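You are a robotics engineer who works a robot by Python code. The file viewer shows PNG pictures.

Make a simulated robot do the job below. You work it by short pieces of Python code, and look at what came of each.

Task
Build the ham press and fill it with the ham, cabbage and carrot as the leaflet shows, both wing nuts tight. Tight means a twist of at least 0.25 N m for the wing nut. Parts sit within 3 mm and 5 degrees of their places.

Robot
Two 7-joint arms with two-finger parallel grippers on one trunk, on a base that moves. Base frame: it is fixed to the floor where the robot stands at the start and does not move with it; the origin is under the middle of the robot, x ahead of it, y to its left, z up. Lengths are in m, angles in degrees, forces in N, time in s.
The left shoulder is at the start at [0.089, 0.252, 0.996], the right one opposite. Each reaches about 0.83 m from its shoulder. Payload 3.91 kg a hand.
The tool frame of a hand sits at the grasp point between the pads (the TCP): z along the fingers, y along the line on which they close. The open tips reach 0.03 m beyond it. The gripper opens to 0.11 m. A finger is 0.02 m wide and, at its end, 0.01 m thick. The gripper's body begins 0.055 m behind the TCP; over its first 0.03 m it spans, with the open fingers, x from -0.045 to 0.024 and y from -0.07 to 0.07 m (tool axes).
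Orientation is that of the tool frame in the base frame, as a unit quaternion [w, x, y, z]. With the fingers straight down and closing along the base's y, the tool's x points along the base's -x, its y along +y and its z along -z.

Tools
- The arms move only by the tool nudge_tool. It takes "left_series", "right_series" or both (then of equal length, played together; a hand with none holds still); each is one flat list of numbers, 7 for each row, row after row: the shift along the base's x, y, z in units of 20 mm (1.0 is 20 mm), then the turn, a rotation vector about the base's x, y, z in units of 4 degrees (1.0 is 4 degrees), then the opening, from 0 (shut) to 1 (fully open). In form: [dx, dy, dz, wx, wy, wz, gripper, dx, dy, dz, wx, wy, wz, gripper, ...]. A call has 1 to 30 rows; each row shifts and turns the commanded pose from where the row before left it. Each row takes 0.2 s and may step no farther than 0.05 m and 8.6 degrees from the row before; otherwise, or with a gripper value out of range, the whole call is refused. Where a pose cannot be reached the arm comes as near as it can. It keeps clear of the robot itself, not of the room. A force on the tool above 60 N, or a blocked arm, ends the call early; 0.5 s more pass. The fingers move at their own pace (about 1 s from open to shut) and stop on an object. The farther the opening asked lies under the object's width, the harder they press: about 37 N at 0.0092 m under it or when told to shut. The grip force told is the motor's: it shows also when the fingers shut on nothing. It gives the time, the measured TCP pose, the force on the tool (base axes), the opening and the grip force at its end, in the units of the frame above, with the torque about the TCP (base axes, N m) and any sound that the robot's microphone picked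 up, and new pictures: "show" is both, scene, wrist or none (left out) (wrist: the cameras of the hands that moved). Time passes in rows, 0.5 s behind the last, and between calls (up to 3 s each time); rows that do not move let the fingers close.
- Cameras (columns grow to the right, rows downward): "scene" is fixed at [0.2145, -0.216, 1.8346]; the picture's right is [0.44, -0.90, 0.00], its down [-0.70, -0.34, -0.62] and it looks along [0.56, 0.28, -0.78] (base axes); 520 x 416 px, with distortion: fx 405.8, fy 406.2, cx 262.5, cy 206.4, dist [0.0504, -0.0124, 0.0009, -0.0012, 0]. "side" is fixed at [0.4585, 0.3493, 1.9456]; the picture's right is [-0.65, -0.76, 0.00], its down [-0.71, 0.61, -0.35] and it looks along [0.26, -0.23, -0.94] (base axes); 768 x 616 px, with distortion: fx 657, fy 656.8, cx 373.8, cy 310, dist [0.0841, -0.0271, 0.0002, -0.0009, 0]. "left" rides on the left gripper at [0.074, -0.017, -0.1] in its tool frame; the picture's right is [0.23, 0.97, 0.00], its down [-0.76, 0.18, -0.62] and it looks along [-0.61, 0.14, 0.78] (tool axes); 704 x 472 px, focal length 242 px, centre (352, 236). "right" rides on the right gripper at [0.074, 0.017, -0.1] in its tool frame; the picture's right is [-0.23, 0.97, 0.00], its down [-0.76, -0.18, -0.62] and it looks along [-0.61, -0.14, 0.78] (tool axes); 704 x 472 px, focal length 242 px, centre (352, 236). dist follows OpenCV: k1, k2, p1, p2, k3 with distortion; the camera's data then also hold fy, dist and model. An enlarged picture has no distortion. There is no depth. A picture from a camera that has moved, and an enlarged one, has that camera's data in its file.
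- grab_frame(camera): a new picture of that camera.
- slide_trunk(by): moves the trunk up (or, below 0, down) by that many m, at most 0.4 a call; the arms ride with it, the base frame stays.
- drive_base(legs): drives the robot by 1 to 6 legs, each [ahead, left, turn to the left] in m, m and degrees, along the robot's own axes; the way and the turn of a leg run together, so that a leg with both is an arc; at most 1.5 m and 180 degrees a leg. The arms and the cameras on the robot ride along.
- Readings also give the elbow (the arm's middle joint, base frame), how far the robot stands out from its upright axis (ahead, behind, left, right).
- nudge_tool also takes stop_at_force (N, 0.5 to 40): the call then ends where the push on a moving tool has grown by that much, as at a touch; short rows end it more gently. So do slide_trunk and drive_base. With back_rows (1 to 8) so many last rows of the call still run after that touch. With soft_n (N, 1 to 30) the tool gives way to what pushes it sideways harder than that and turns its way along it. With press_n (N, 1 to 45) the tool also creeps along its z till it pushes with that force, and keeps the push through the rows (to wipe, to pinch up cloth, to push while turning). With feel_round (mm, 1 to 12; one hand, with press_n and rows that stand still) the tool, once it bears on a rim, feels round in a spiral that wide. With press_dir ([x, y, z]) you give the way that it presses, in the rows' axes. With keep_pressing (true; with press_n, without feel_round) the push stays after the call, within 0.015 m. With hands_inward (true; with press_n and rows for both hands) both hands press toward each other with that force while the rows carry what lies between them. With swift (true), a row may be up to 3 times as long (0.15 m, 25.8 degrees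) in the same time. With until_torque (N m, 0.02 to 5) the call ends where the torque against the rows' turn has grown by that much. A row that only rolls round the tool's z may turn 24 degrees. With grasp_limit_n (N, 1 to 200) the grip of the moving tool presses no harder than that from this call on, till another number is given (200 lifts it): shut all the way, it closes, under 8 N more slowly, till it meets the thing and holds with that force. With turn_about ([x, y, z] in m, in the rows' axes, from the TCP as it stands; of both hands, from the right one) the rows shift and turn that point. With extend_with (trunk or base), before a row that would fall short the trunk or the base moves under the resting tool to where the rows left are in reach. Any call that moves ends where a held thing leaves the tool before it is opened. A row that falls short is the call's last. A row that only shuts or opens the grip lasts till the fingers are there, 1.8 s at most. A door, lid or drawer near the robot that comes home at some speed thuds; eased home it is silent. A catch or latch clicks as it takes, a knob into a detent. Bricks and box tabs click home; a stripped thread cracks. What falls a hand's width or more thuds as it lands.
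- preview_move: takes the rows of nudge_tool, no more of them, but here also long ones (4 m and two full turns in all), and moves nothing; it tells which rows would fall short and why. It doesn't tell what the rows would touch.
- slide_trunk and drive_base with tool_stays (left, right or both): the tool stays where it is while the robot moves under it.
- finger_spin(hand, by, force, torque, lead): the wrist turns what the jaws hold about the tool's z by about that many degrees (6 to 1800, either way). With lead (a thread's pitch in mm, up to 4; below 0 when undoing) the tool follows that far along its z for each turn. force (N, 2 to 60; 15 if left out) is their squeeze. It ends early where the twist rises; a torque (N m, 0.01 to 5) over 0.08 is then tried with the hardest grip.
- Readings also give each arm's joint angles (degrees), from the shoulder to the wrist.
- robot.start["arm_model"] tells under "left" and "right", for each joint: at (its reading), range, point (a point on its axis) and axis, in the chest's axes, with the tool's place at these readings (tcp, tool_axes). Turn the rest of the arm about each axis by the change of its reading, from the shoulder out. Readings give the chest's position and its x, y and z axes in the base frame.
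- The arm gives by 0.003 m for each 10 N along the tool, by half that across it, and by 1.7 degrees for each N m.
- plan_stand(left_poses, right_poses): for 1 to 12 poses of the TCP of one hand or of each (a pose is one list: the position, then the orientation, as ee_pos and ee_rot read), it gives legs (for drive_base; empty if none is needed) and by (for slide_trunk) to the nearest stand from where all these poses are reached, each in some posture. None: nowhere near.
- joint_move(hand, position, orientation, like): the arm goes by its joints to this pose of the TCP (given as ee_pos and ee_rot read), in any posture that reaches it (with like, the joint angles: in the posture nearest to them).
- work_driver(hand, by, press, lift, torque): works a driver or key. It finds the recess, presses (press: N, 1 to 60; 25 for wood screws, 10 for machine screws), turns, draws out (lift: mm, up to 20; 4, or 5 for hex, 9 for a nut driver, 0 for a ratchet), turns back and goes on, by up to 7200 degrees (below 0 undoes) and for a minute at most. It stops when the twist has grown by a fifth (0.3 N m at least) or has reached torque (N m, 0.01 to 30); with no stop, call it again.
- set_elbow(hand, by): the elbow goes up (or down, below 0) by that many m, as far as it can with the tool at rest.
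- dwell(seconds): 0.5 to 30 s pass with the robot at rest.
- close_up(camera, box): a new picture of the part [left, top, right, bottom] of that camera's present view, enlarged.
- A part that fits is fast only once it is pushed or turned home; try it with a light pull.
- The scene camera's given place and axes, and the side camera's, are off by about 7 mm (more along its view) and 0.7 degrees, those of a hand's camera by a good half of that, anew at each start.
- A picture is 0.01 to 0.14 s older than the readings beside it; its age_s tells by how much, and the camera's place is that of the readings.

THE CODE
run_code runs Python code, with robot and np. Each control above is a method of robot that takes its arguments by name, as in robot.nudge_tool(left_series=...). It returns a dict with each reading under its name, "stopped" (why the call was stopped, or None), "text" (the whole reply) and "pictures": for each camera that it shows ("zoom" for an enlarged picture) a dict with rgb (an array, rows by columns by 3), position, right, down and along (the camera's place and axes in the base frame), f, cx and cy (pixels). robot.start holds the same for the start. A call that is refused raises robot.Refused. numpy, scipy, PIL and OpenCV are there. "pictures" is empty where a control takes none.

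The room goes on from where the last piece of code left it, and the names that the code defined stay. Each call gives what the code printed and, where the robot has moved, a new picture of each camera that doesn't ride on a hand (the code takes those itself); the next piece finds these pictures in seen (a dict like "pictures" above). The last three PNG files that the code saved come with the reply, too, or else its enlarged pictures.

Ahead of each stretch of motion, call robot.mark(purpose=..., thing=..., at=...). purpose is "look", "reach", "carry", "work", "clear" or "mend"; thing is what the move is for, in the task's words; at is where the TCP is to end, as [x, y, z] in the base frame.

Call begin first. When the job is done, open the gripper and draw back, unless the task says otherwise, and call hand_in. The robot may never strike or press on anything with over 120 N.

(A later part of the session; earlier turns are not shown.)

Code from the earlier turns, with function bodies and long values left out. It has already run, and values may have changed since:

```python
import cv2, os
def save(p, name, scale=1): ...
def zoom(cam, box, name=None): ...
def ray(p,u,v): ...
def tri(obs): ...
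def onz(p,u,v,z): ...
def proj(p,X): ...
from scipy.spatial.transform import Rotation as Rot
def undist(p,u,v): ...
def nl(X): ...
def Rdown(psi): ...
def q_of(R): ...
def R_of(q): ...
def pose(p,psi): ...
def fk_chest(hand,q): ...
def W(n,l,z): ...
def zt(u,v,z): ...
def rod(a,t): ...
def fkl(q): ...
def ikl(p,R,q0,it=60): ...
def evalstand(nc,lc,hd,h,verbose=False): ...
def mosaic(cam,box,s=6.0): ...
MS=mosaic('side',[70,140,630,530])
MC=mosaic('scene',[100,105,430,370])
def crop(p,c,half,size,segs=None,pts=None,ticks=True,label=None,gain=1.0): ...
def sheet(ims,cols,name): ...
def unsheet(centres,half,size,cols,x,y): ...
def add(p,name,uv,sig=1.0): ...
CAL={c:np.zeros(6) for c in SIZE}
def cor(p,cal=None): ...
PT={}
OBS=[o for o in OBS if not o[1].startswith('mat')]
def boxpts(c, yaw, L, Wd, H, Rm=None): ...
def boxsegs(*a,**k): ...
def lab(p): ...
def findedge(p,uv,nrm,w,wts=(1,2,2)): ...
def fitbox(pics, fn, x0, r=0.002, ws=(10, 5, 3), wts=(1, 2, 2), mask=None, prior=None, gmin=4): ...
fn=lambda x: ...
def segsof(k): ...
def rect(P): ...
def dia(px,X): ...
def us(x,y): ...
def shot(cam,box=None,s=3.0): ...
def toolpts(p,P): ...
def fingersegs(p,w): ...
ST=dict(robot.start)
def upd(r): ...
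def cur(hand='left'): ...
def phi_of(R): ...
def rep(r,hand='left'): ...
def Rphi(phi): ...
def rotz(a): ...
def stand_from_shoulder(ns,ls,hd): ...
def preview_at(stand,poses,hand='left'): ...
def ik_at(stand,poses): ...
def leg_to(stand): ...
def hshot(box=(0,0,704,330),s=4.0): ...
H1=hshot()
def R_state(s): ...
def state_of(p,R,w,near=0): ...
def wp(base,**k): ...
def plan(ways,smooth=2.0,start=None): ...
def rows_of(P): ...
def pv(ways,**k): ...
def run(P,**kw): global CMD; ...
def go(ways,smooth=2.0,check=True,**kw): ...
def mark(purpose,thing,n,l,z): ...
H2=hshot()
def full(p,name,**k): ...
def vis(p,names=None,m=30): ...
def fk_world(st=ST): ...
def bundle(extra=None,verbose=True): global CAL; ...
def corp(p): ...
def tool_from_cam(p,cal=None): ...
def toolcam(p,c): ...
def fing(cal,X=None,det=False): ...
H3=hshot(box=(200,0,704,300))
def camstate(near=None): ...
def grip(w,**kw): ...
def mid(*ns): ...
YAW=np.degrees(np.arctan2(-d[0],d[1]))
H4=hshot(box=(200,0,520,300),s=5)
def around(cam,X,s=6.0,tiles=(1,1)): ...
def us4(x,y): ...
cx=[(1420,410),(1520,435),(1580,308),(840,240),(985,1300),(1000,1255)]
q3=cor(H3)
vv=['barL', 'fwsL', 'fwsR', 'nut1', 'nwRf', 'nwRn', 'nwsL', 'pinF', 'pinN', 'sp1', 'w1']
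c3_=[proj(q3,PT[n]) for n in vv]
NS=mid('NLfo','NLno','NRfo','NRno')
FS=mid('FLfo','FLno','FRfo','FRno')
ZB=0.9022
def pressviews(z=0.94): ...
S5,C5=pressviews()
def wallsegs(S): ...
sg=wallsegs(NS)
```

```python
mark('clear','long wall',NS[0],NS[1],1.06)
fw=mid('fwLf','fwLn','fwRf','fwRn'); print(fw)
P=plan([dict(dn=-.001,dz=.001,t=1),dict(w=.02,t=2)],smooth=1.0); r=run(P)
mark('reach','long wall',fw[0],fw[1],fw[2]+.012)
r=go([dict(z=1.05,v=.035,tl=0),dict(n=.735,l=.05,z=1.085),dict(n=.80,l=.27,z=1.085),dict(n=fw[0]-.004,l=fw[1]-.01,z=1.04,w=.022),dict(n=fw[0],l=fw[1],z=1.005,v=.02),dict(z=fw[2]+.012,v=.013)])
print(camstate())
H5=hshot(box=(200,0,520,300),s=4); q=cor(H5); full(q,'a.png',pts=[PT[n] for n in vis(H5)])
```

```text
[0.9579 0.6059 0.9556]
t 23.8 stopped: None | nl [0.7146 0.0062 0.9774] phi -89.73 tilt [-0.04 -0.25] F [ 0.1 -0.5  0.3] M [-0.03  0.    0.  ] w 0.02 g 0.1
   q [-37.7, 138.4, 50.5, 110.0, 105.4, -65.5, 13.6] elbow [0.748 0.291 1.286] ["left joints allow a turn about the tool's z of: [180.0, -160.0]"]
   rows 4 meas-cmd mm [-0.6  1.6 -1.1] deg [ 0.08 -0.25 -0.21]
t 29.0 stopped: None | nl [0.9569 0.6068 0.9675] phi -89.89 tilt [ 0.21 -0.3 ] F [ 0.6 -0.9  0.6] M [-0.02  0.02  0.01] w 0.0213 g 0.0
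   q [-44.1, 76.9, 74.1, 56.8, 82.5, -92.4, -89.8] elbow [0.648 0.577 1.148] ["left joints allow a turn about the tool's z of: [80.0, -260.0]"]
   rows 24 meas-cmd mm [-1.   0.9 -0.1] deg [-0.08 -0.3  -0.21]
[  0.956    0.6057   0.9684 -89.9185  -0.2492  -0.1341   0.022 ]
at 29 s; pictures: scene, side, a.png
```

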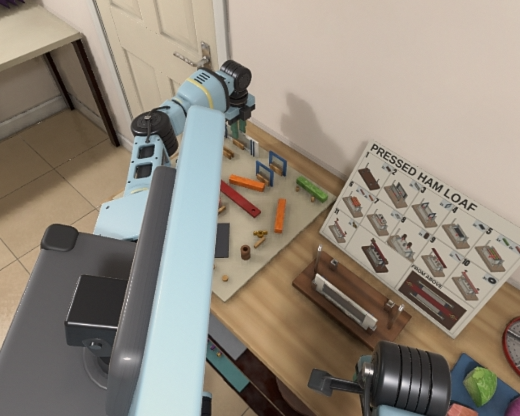

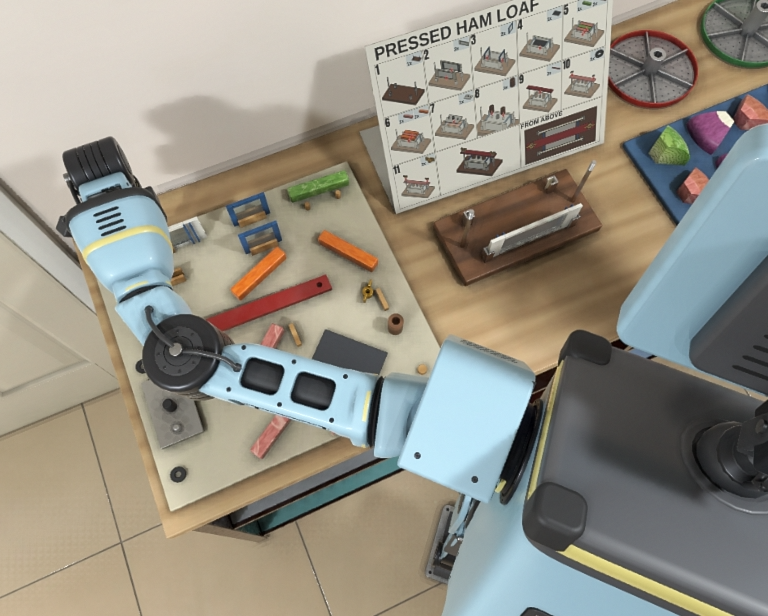

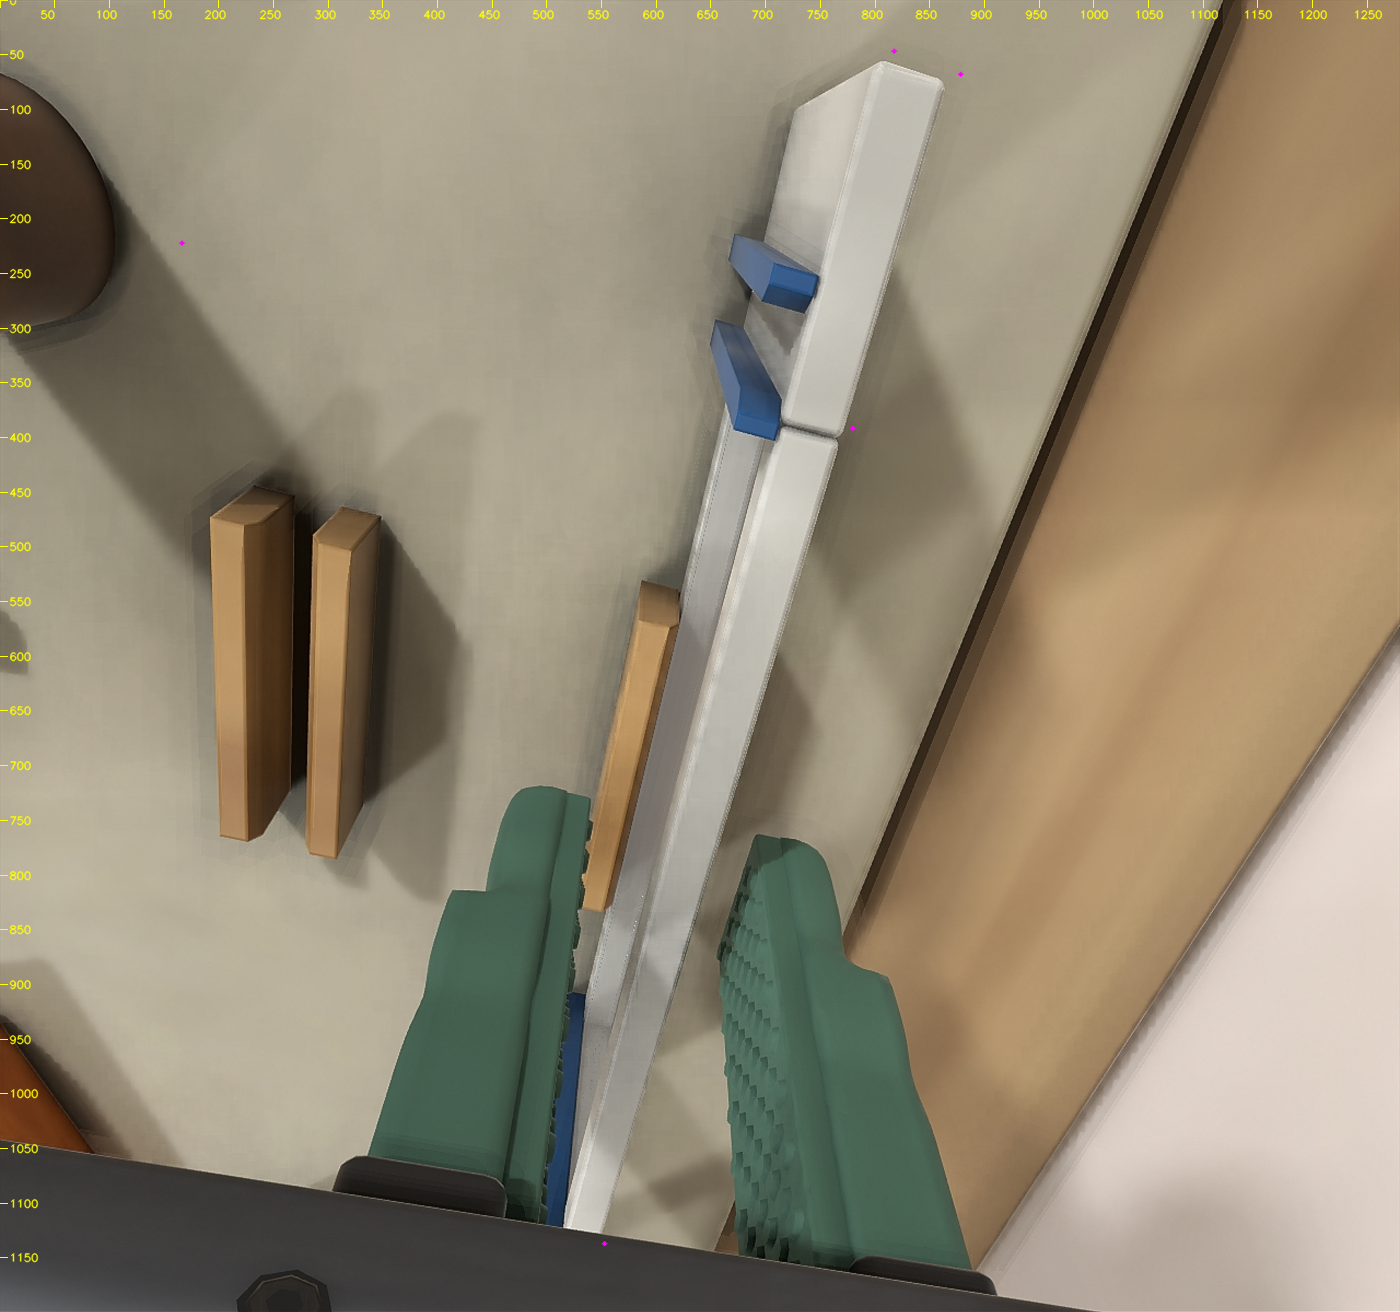

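```python
r=grip(0)
assert 0.003<ST['left_gripper_width']<0.007
mark('carry','long wall',FS[0],FS[1],.979)
r=go([dict(z=1.03,v=.026),dict(n=.935,l=.56,z=1.07),dict(n=.82,l=.32,z=1.08),dict(n=FS[0]+.004,l=.03,z=1.065),dict(n=FS[0]+.002,l=FS[1],z=1.04,tl=.2,v=.025),dict(z=1.017,v=.016)])
print(camstate())
H6=hshot(box=(200,0,520,300),s=5)
S6,C6=pressviews(.95)
t,R=tool_from_cam(H6); wallc=t+R@np.array([0,0,0.0439]); Rw=R@np.diag([1,-1,-1])
sg=boxsegs(wallc,0,.17,.006,.065,Rm=Rw); P8=boxpts(wallc,0,.17,.006,.065,Rm=Rw); q=cor(H6)
cen=[proj(C6,P8[i]) for i in (4,5,0,1)]+[proj(S6,P8[i]) for i in (4,5,0,1)]+[proj(q,X) for X in (PT['FLno'],P8[5],PT['NLno'],PT['NLnt'])]
sheet([crop([C6,S6,q][i//4],c,[35,50,70][i//4],350,segs=sg) for i,c in enumerate(cen)],4,'a.png')
```

```text
t 29.6 stopped: None | nl [0.9567 0.6082 0.9668] phi -89.89 tilt [ 0.14 -0.39] F [1.4 0.1 0.2] M [0.03 0.02 0.01] w 0.005 g 36.8
   q [-44.1, 77.1, 73.9, 56.3, 82.6, -92.4, -90.0] elbow [0.648 0.578 1.145] ["left joints allow a turn about the tool's z of: [80.0, -260.0]"]
   rows 1 meas-cmd mm [-1.2  2.3 -0.8] deg [-0.08 -0.39 -0.14]
t 34.2 stopped: None | nl [0.7904 0.0088 1.0186] phi -89.89 tilt [ 0.21 -0.3 ] F [-0.5 -0.6 -0.6] M [0.01 0.   0.03] w 0.005 g 36.8
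   q [-51.1, 130.6, 73.7, 96.7, 99.7, -84.6, 1.5] elbow [0.768 0.315 1.232] ["left joints allow a turn about the tool's z of: [170.0, -170.0]"]
   rows 22 meas-cmd mm [-2.   2.4  1.6] deg [-0.08 -0.3  -0.41]
[  0.7902   0.0073   1.019  -89.9489  -0.151   -0.0994   0.    ]
at 34 s; pictures: scene, side, a.png
```

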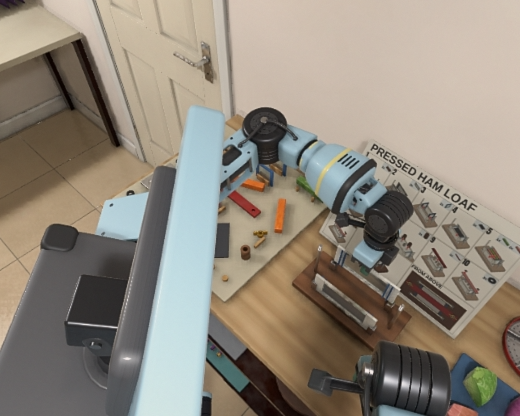

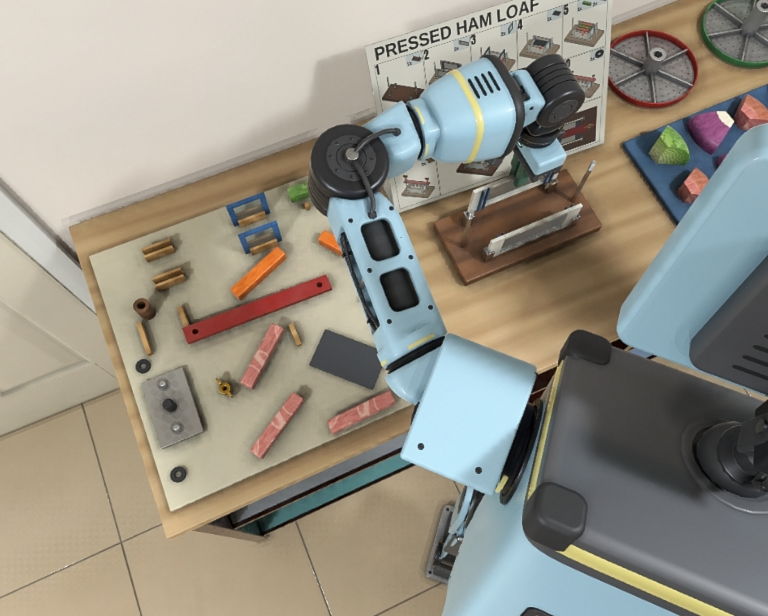

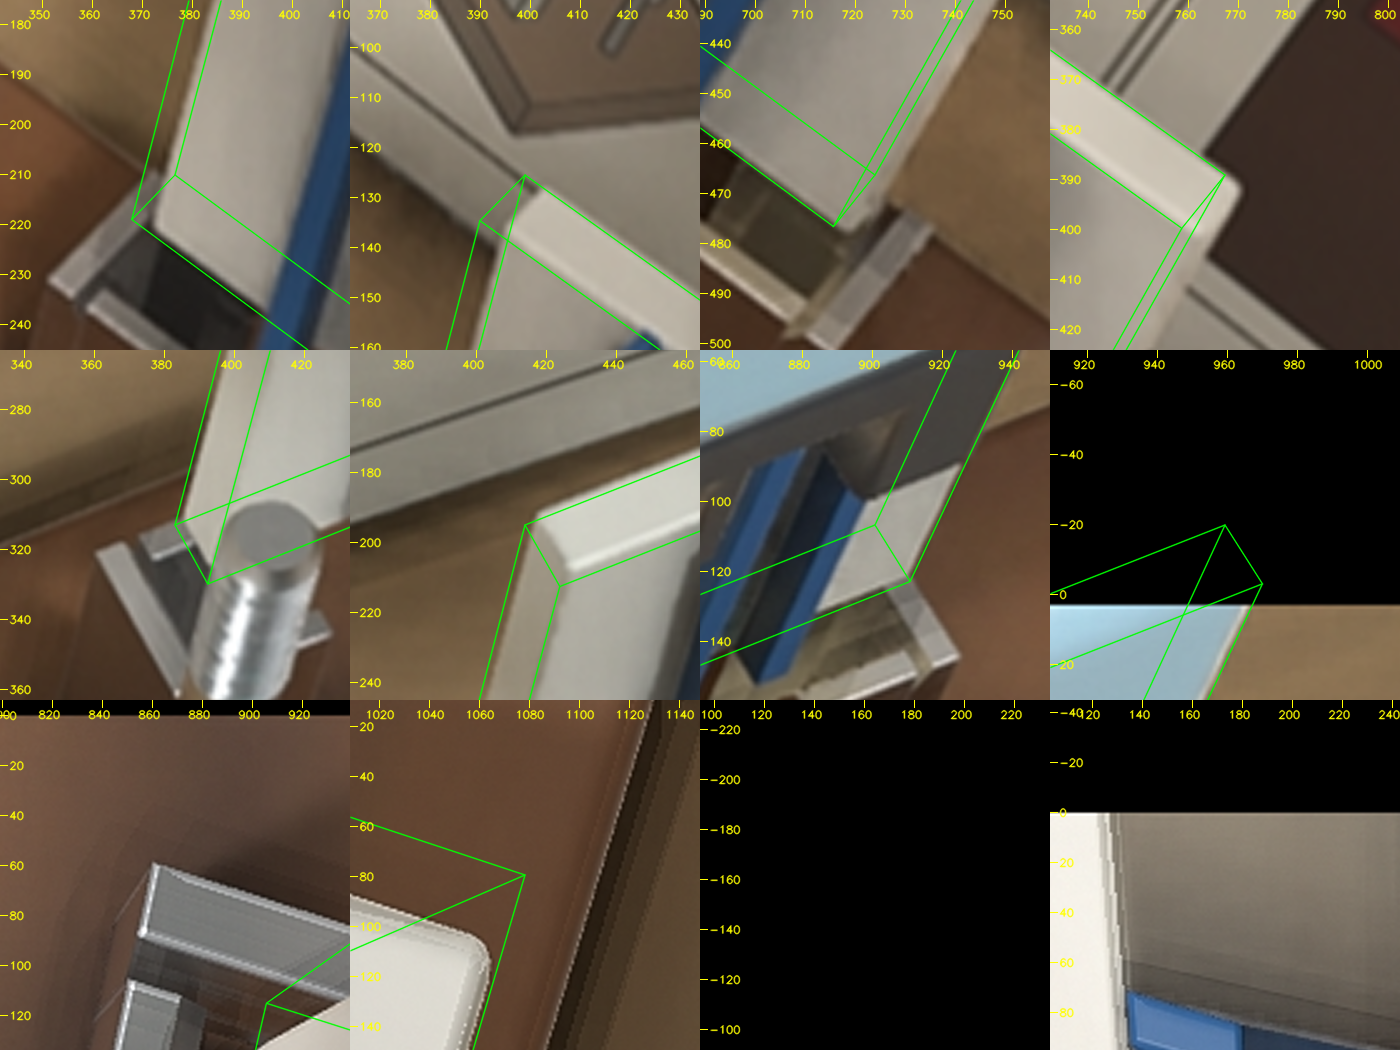

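```python
for n,a,b in [('top L far',(545,188),(536,514)),('top L near',(503,231),(568,575)),('bot R near',(849,236),(913,574))]:
    X,e=tri([(C6,*us4(*a)),(S6,*us4(*b))]); print(n,nl(X),np.round(e,5))
zb=X[2]
print('bot L near',nl(onz(C6,*us4(152,229),zb)),'top R far',nl(onz(C6,*us4(1245,187),zb+.065)))
print('chan FLno',nl(onz(C6,*us4(47,280),.9339)),nl(PT['FLno']),'FRno',nl(onz(S6,*us4(961,656),.9339)),nl(PT['FRno']),FS)
```

```text
top L far [0.7941 0.0907 1.0063] [0.0001 0.0001]
top L near [0.7885 0.0907 1.0061] [0. 0.]
bot R near [ 0.7885 -0.0791  0.9416] [0.0001 0.0001]
bot L near [0.7882 0.0905 0.9416] top R far [ 0.7943 -0.0792  1.0066]
chan FLno [0.7825 0.096  0.9339] [0.7826 0.0958 0.9339] FRno [ 0.7833 -0.0831  0.9339] [ 0.7834 -0.083   0.9339] [0.7904 0.0064 0.9339]
at 34 s; pictures: none, as the robot has not moved
```

```python
r=go([dict(dn=-.0005,dl=.0007,dz=-.003,t=1),dict(dz=-.0382,v=.005)],smooth=1.0,stop_at_force=7)
print(camstate())
S7,C7=pressviews()
sg=wallsegs(NS)+wallsegs(FS)
sheet([crop(C7,proj(C7,W(.752,.075,.945)),130,600,segs=sg),crop(C7,proj(C7,W(.752,-.065,.945)),130,600,segs=sg),crop(S7,proj(S7,W(.752,.075,.945)),190,600,segs=sg),crop(S7,proj(S7,W(.752,-.065,.945)),190,600,segs=sg)],2,'a.png')
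```

```text
t 37.0 stopped: stopped in row 10 (left hand): the force on the tool changed by as much as was asked; the commanded pose now lies on the row's line, as far along as the tool got | nl [0.791  0.0086 0.9794] phi -89.89 tilt [ 0.21 -0.3 ] F [ 0.9 -0.2  0.9] M [ 0.08 -0.01 -0.03] w 0.005 g 36.4
   q [-52.7, 131.0, 69.1, 97.3, 98.0, -78.8, 1.9] elbow [0.768 0.313 1.224] ["left joints allow a turn about the tool's z of: [170.0, -170.0]", "stopped in row 10 (left hand): the force on the tool changed by as much as was asked; the commanded pose now lies on the row's line, as far along as the tool got"]
   rows 10 meas-cmd mm [-0.9  1.5  3.6] deg [-0.08 -0.3  -0.41]
[  0.7914   0.0084   0.9801 -89.9155  -0.2266  -0.2016   0.    ]
at 37 s; pictures: scene, side, a.png
```

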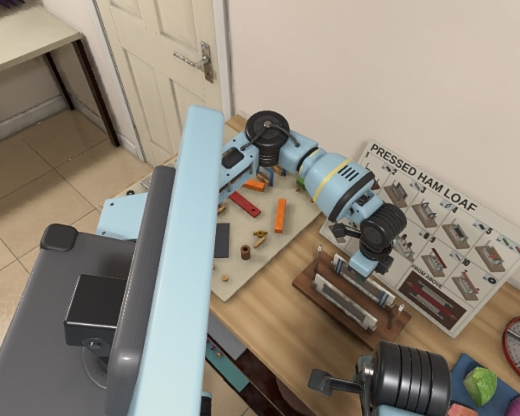

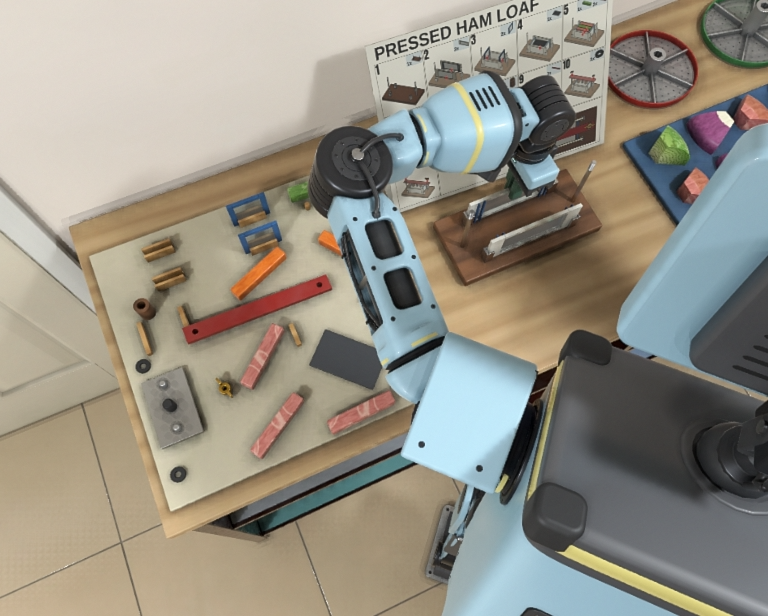

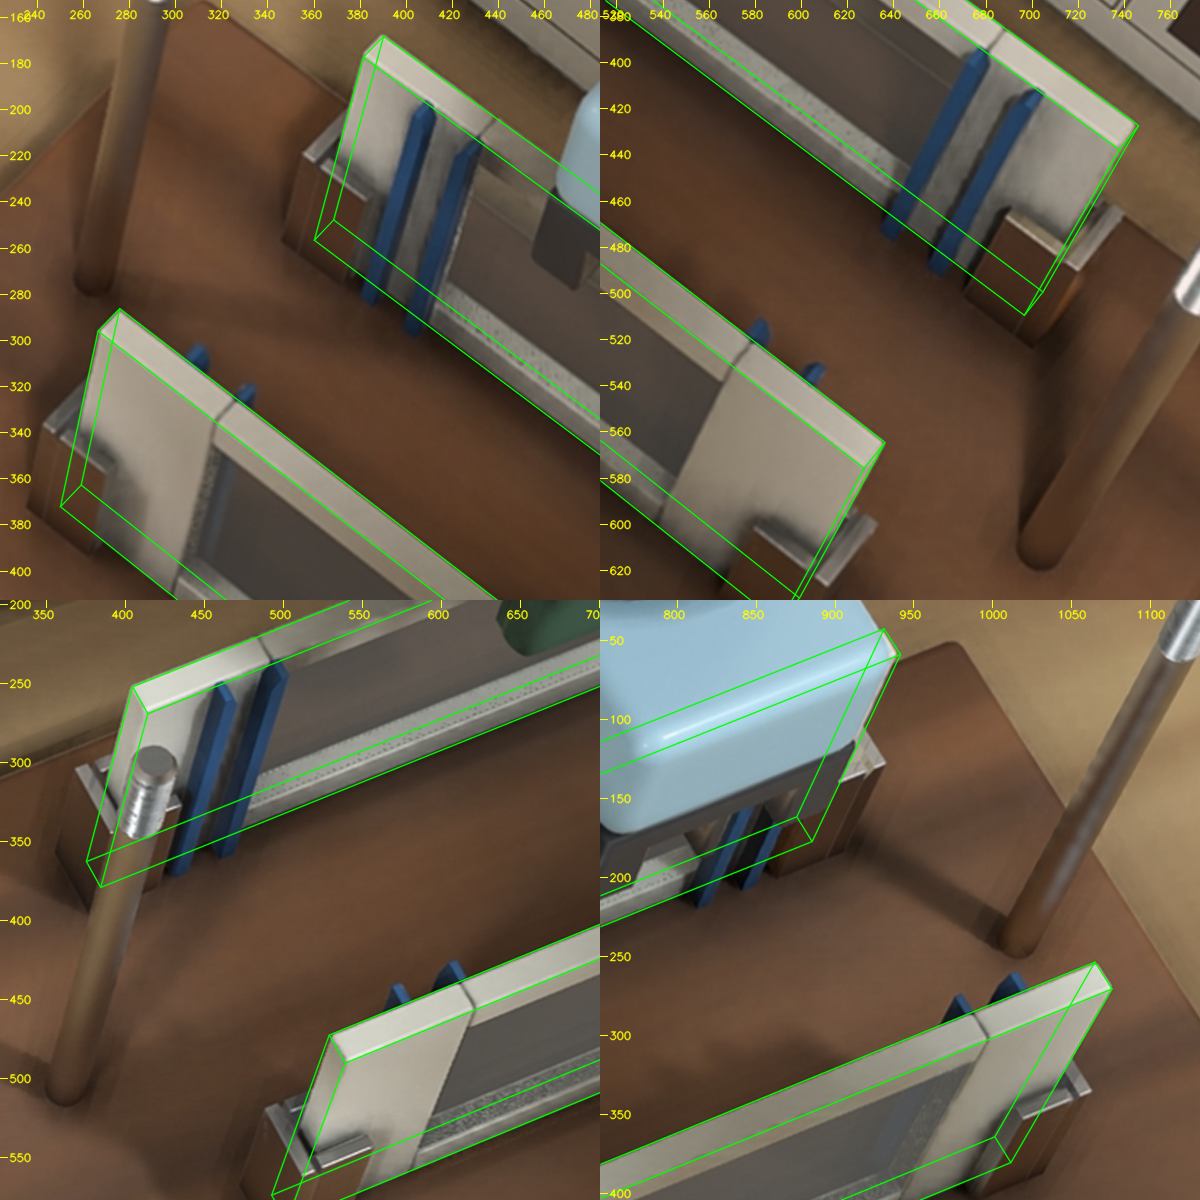

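```python
CMD=np.array([FS[0]+.0015,FS[1]+.0007,0.9785,-90+YAW,0,0.2,0])
def run(P,**kw):
    global CMD
    r=upd(robot.nudge_tool(left_series=rows_of(P),**kw)); m=state_of(*cur(),P[-1][6],P[-1][3])
    if r.get('stopped'):
        import re
        k=re.search(r'row (\d+)',r['stopped']); k=int(k.group(1)) if k else len(P)-1
        ts=np.linspace(max(0,k-3),min(k,len(P)-1),61); Q=np.array([[np.interp(t,np.arange(len(P)),P[:,j]) for j in range(7)] for t in ts])
        m=state_of(*cur(),P[-1][6],Q[-1][3])
        dd=np.linalg.norm(Q[:,:3]+OFF-m[:3],axis=1)**2+(0.002*(Q[:,3]-m[3]))**2; CMD=Q[int(np.argmin(dd))].copy()
    else: CMD=P[-1].copy()
    rep(r); print('   rows',len(P)-1,'meas-cmd mm',((m-CMD)[:3]*1e3).round(1),'deg',(m-CMD)[3:6].round(2)); return r
OFF=np.array([-.001,.001,.001])
cMS,cMC=cor(MS),cor(MC)
ze=PT['feLf'][2]; ne=np.mean([nl(onz(cMC,o[2],o[3],ze)) for o in OBS if o[1][:2]=='ne'],0); fe=mid('feLf','feLn','feRf','feRn'); print(ne,fe)
mark('clear','long wall',FS[0],FS[1],1.06)
r=run(plan([dict(dn=.0006,t=1),dict(w=.02,t=2)],smooth=1.0))
mark('reach','end wall',ne[0],ne[1],ne[2]+.017)
r=go([dict(z=1.04,v=.035),dict(n=.80,l=.06,z=1.065),dict(n=.83,l=.27,z=1.06),dict(n=ne[0]-.003,l=ne[1]-.01,z=1.035,w=.022),dict(n=ne[0]+.0006,l=ne[1]-.001,z=1.005,tn=.2,v=.02),dict(z=ne[2]+.017,v=.013)])
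print(camstate())
H8=hshot(box=(240,40,470,280),s=4); q=cor(H8); full(q,'a.png',segs=boxsegs(W(ne[0],ne[1],ne[2]-.0325),90+YAW,.069,.006,.065))
```

```text
[0.8984 0.4356 0.9555] [0.9585 0.4358 0.9554]
t 38.3 stopped: None | nl [0.7912 0.0085 0.9795] phi -89.89 tilt [ 0.23 -0.46] F [ 0.8 -0.4  1.5] M [0.04 0.04 0.  ] w 0.0207 g 0.1
   q [-51.0, 131.4, 66.9, 97.4, 99.1, -77.7, 1.8] elbow [0.771 0.313 1.23 ] ["left joints allow a turn about the tool's z of: [170.0, -170.0]"]
   rows 4 meas-cmd mm [-1.3  1.4  1. ] deg [-0.08 -0.46 -0.43]
t 42.3 stopped: None | nl [0.8952 0.4361 0.9748] phi -89.79 tilt [ 0.09 -0.07] F [ 0.3 -0.5 -0.9] M [ 0.02 -0.02 -0.02] w 0.0211 g 0.1
   q [-33.4, 71.4, 66.1, 96.3, 80.7, -99.2, -54.6] elbow [0.63  0.589 1.121] ["left joints allow a turn about the tool's z of: [110.0, -230.0]"]
   rows 18 meas-cmd mm [-3.8  1.5  2.3] deg [ 0.01 -0.27 -0.29]
[  0.8952   0.4357   0.9754 -89.7681   0.0258  -0.0057   0.022 ]
at 42 s; pictures: scene, side, a.png
```

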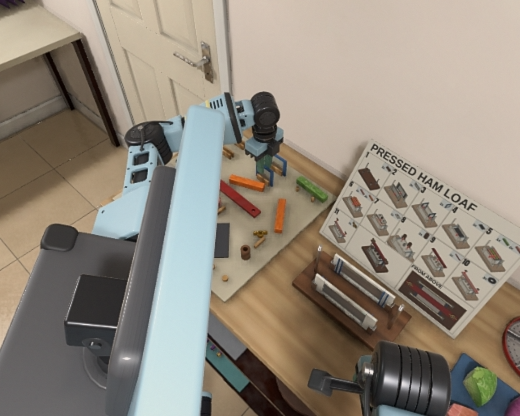

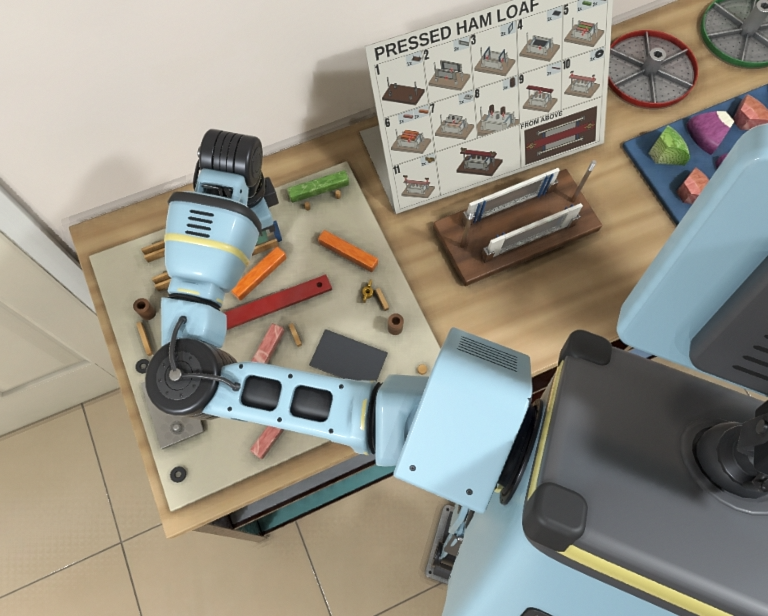

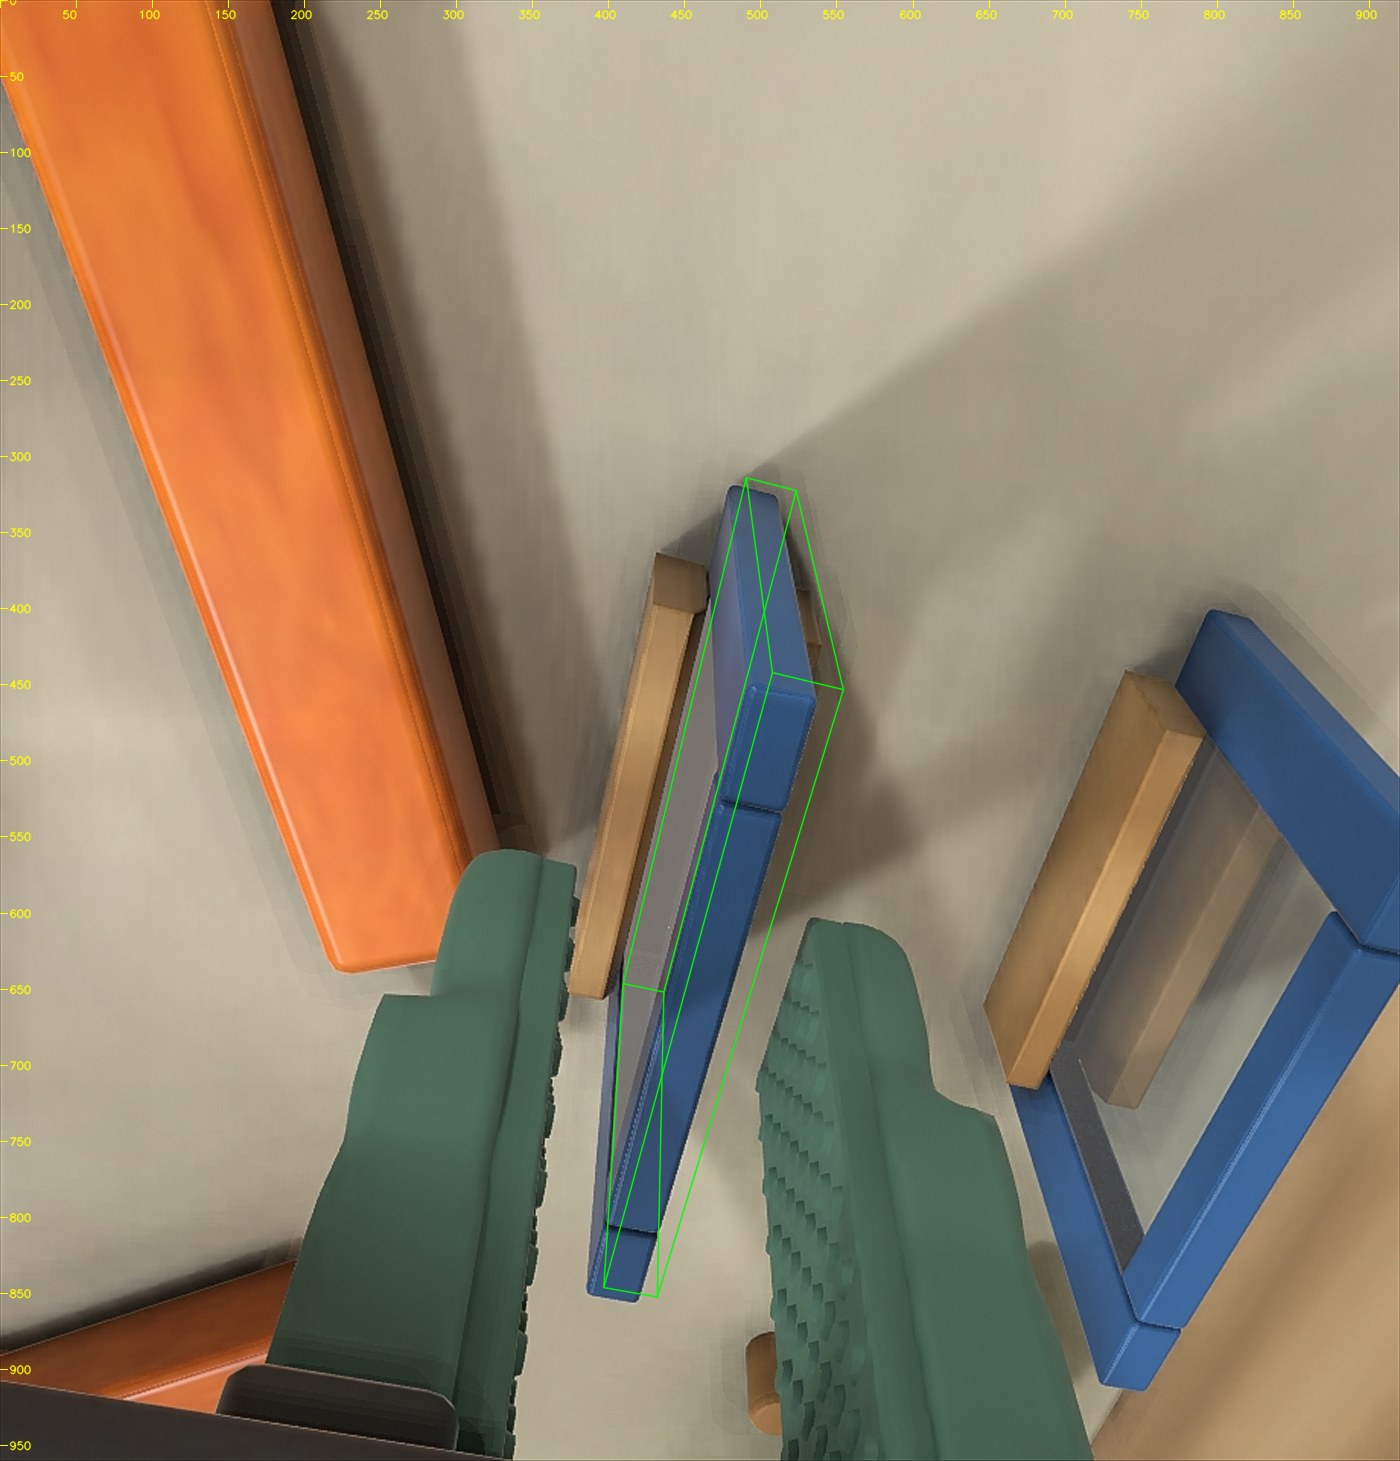

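```python
def fingermask(tc,w,margin=6):
    h,wd=tc['rgb'].shape[:2]; m=np.zeros((h,wd),np.uint8)
    for s in(-1,1):
        for (x,y0,y1,z0,z1) in [(.0105,0,.0125,.005,.0302),(.012,0,.018,-.02,.010),(.014,0,.024,-.052,-.015)]:
            P=np.array([[a*x,s*(w/2+y),z] for a in(-1,1) for y in(y0,y1) for z in(z0,z1)]); uv=proj(tc,P)
            cv2.fillConvexPoly(m,cv2.convexHull(uv.astype(np.int32)),1)
    P=np.array([[.0215,-.064,-.055],[.0215,.064,-.055],[.024,.064,-.085],[.024,-.064,-.085]]); uv=proj(tc,P)
    cv2.fillConvexPoly(m,cv2.convexHull(uv.astype(np.int32)),1)
    return cv2.dilate(m,np.ones((2*margin+1,2*margin+1),np.uint8))
def inhand(p,dims,c0,rv0=(0,0,0),r=0.0005,ws=(20,10,5,3),wts=(1,2,2),prior=(.01,.01,.01,.01,.01,.02),name='a.png',gmin=4,mk=None):
    tc=toolcam(p,CAL['left']); m=fingermask(tc,p['w']); d=np.array(dims)-2*r
    fn=lambda x: boxpts(x[:3],0,*d,Rm=Rot.from_rotvec(x[3:]).as_matrix())
    x,e,k=fitbox([tc],fn,np.r_[c0,np.radians(rv0)],r,ws,wts,mask=lambda ip,X,q: not m[int(q[1]),int(q[0])] and (mk is None or mk(X)),prior=np.array(prior)/2,gmin=gmin)
    print('in tool: centre mm',(x[:3]*1e3).round(1),'rot deg',np.degrees(x[3:]).round(2),'res',round(e,2),k)
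    if name: full(tc,name,segs=boxsegs(x[:3],0,*dims,Rm=Rot.from_rotvec(x[3:]).as_matrix()))
    return x
x=inhand(H8,(.069,.006,.065),[0,.001,.0525],prior=(.01,.01,.01,.005,.005,.01))
```

```text
in tool: centre mm [-0.7  1.2 51.2] rot deg [ 0.09  0.02 -0.05] res 0.19 68
at 42 s; pictures: a.png
```

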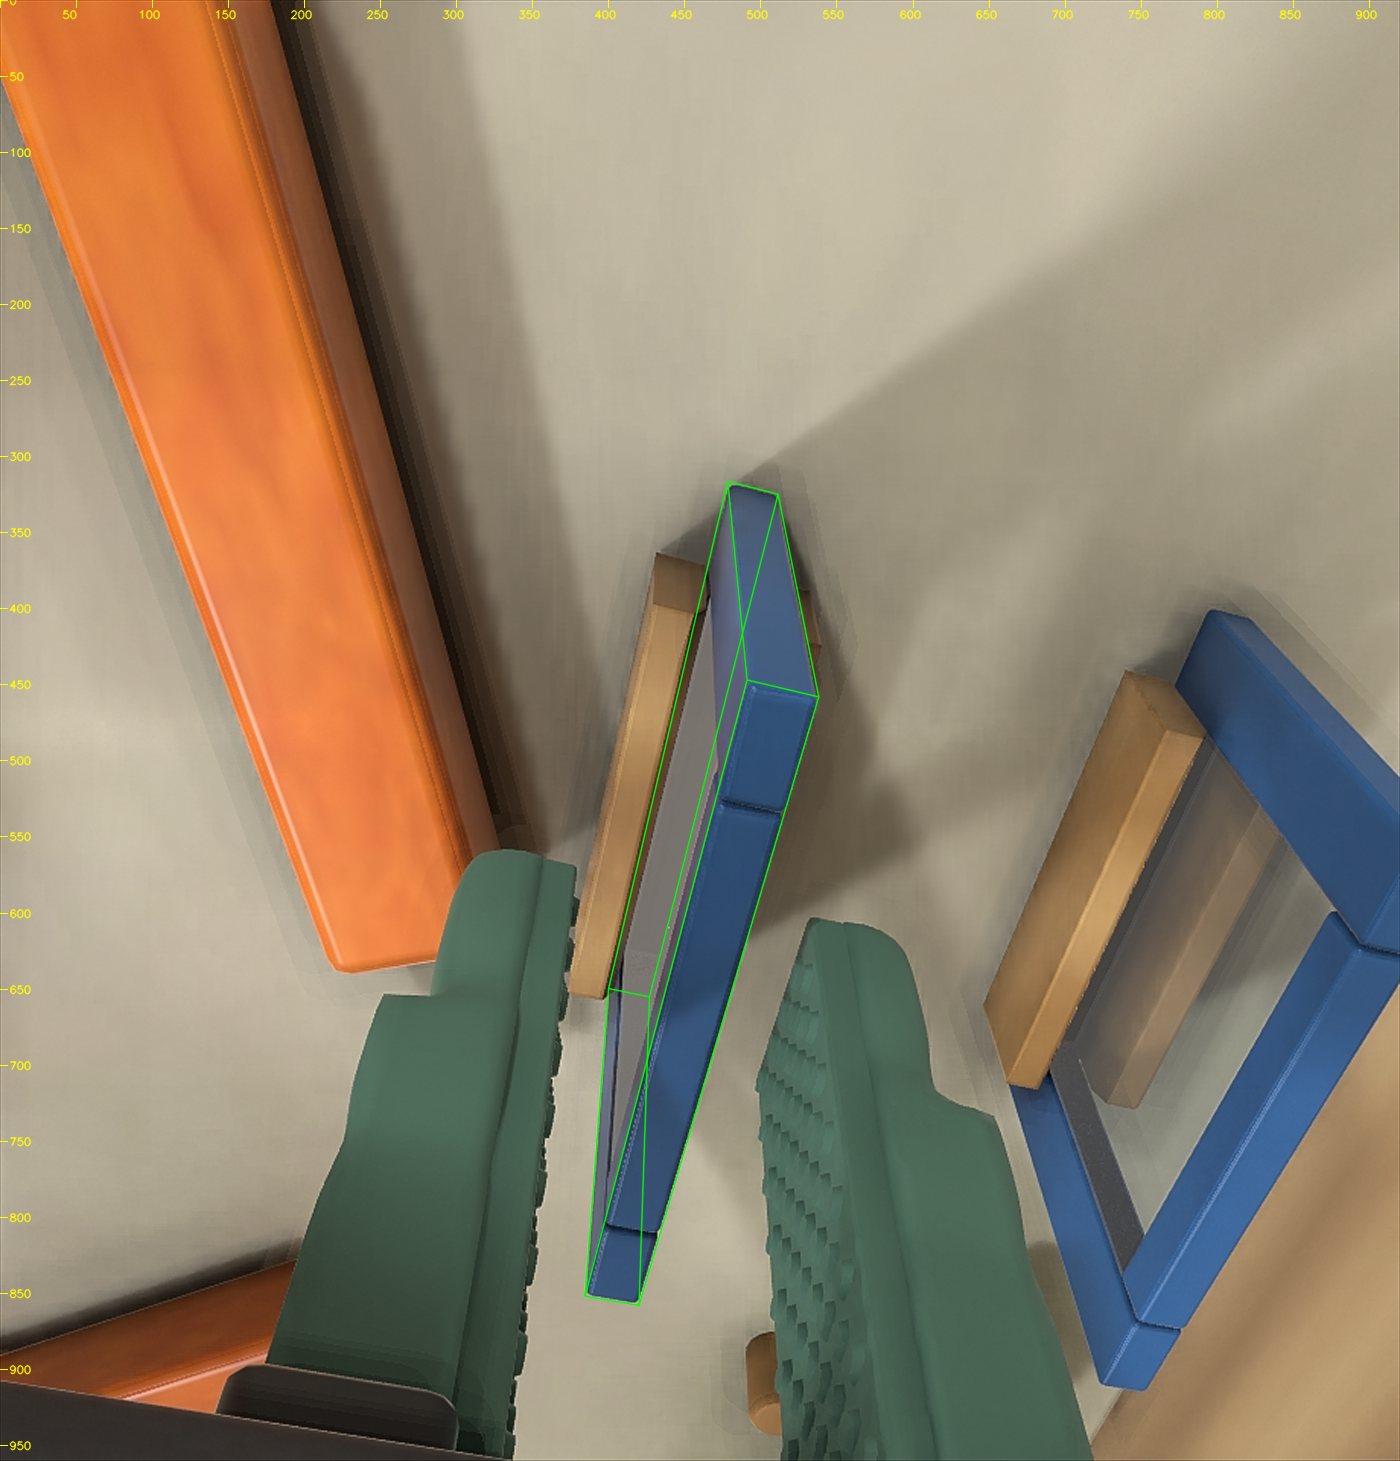

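```python
r=run(plan([dict(dn=.0012,dl=-.0007,w=.012,t=1),dict(w=0,t=2)],smooth=1.0))
assert 0.003<ST['left_gripper_width']<0.007
PCn=(NS+FS)/2; ul=np.array([-np.sin(np.radians(YAW)),np.cos(np.radians(YAW)),0]); un=np.array([ul[1],-ul[0],0])
GL=PCn+.0645*ul; GR=PCn-.0645*ul; print(GL,GR)
mark('carry','end wall',GL[0],GL[1],.986)
r=go([dict(z=1.02,v=.024),dict(n=.885,l=.42,z=1.06,phi=-85),dict(n=.79,l=.2,z=1.13,phi=-30),dict(n=GL[0]+.002,l=GL[1]+.005,z=1.125,phi=YAW),dict(l=GL[1]-.001,z=1.085,v=.025),dict(z=1.056,v=.015)])
print(camstate())
H9=hshot(box=(220,40,520,290),s=5); x=inhand(H9,(.069,.006,.065),[0,0,.0512],prior=(.01,.01,.01,.005,.005,.01),ws=(8,5,3))
```

```text
t 44.3 stopped: None | nl [0.898  0.4367 0.9742] phi -89.79 tilt [0. 0.] F [-0.2 -0.4  0.1] M [0.01 0.   0.01] w 0.0049 g 37.0
   q [-33.3, 71.8, 65.8, 95.9, 80.8, -99.0, -54.6] elbow [0.631 0.586 1.118] ["left joints allow a turn about the tool's z of: [110.0, -230.0]"]
   rows 4 meas-cmd mm [-2.2  2.7  1.7] deg [ 0.01 -0.2  -0.2 ]
[0.7522 0.0708 0.9339] [ 0.7526 -0.0582  0.9339]
t 48.5 stopped: None | nl [0.7543 0.0714 1.057 ] phi 0.29 tilt [-0.09  0.57] F [ 0.4  0.5 -0.9] M [ 0.02 -0.02  0.02] w 0.0049 g 37.2
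   q [-40.4, 121.1, 69.5, 112.0, 103.6, -88.1, 96.6] elbow [0.762 0.377 1.253] ["left joints allow a turn about the tool's z of: [270.0, -70.0]"]
   rows 19 meas-cmd mm [0.1 1.7 1. ] deg [ 0.09  0.37 -0.11]
[0.7533 0.0715 1.0568 0.2993 0.6209 0.1265 0.    ]
in tool: centre mm [ 0.  -0.4 49.7] rot deg [ 0.05  0.01 -0.13] res 0.1 37
at 48 s; pictures: scene, side, a.png
```

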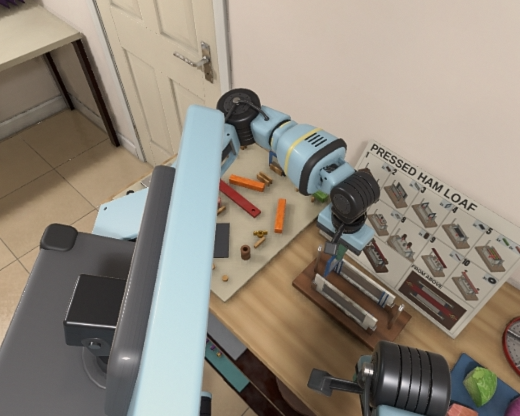

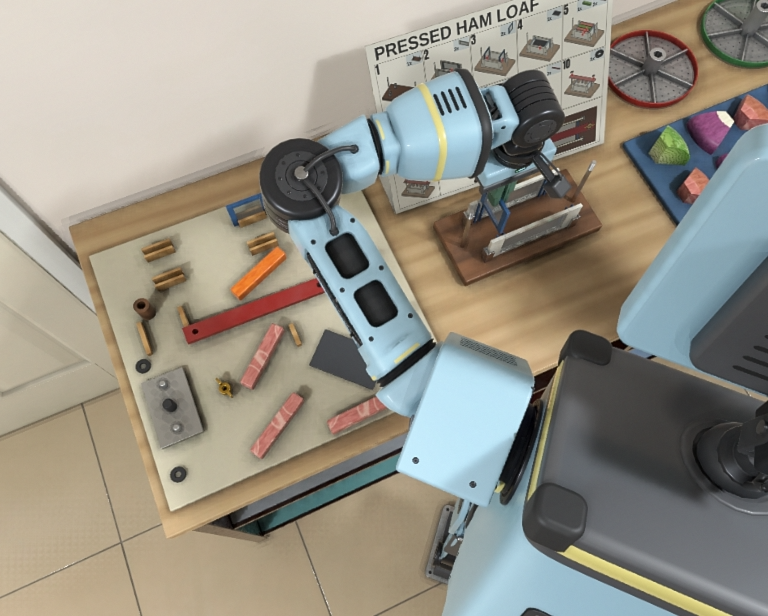

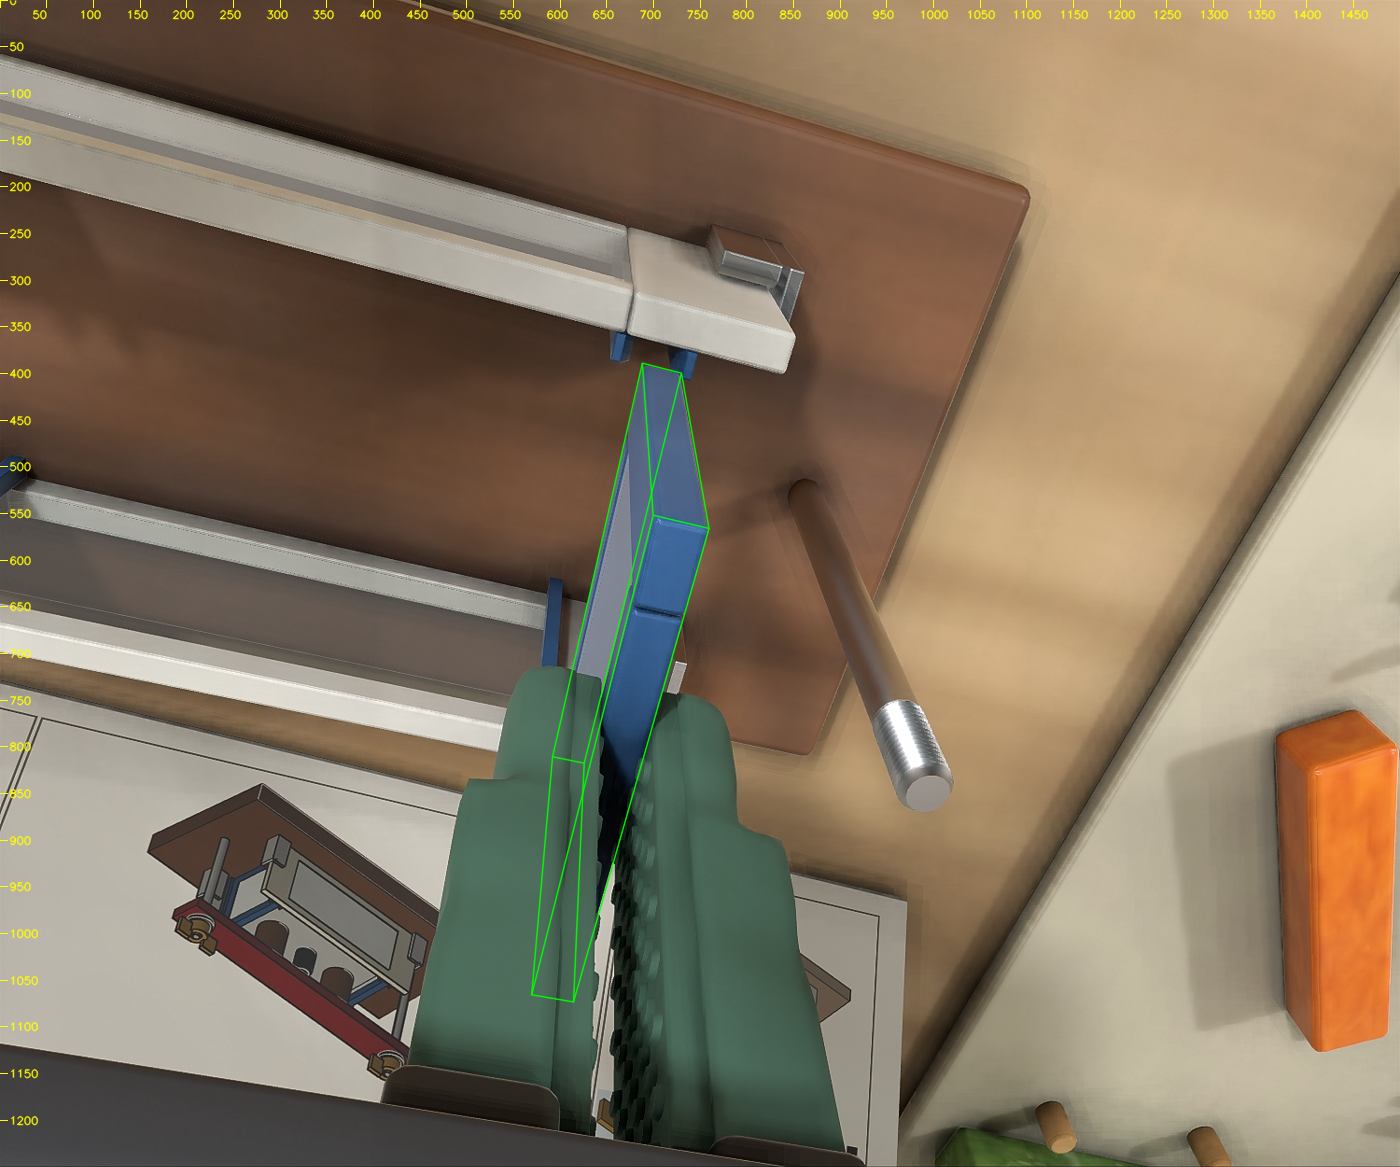

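```python
XG=W(GL[0],GL[1],.99); S9=around('side',XG); C9=around('scene',XG,tiles=(1,1))
def worldbox(p,x,dims):
    t,R=tool_from_cam(p); return t+R@x[:3],R@Rot.from_rotvec(x[3:]).as_matrix()
c,Rw=worldbox(H9,x,None)
def fitworld(pics,c,Rw,dims,r=0.0005,ws=(8,5,3),wts=(.5,2,2),mask=None,prior=(.004,.004,.004,.01,.01,.01),gmin=4):
    d=np.array(dims)-2*r
    def mk(x): return c+W(*x[:3]),Rot.from_rotvec(W(*x[3:])).as_matrix()@Rw
    fn=lambda x: boxpts(mk(x)[0],0,*d,Rm=mk(x)[1])
    x,e,k=fitbox(pics,fn,np.zeros(6),r,ws,wts,mask=mask,prior=np.array(prior)/2,gmin=gmin); c2,R2=mk(x)
    print('world: centre',nl(c2),'shift mm',(x[:3]*1e3).round(1),'phi,tn,tl',state_of(c2,R2,0)[3:6].round(2),'res',round(e,2),k); return c2,R2
c2,R2=fitworld([S9,C9],c,Rw,(.069,.006,.065),mask=lambda ip,X,q: X[2]<1.025)
sg=boxsegs(c2,0,.069,.006,.065,Rm=R2); print('bottom centre',nl(c2+R2@np.array([0,0,.0325])))
gs=[np.array([W(*(GL+s*.035*un+a*.0035*ul))+np.array([0,0,.9672-GL[2]]) for a in(-1,1)]) for s in(-1,1)]
sheet([crop(S9,proj(S9,XG),190,760,segs=sg+gs),crop(C9,proj(C9,XG),126.67,760,segs=sg+gs)],2,'a.png')
```

```text
world: centre [0.754  0.0714 1.0053] shift mm [ 0.9 -0.3 -1.8] phi,tn,tl [0.09 0.63 0.23] res 0.13 71
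bottom centre [0.7539 0.0718 0.9728]
at 48 s; pictures: a.png
```

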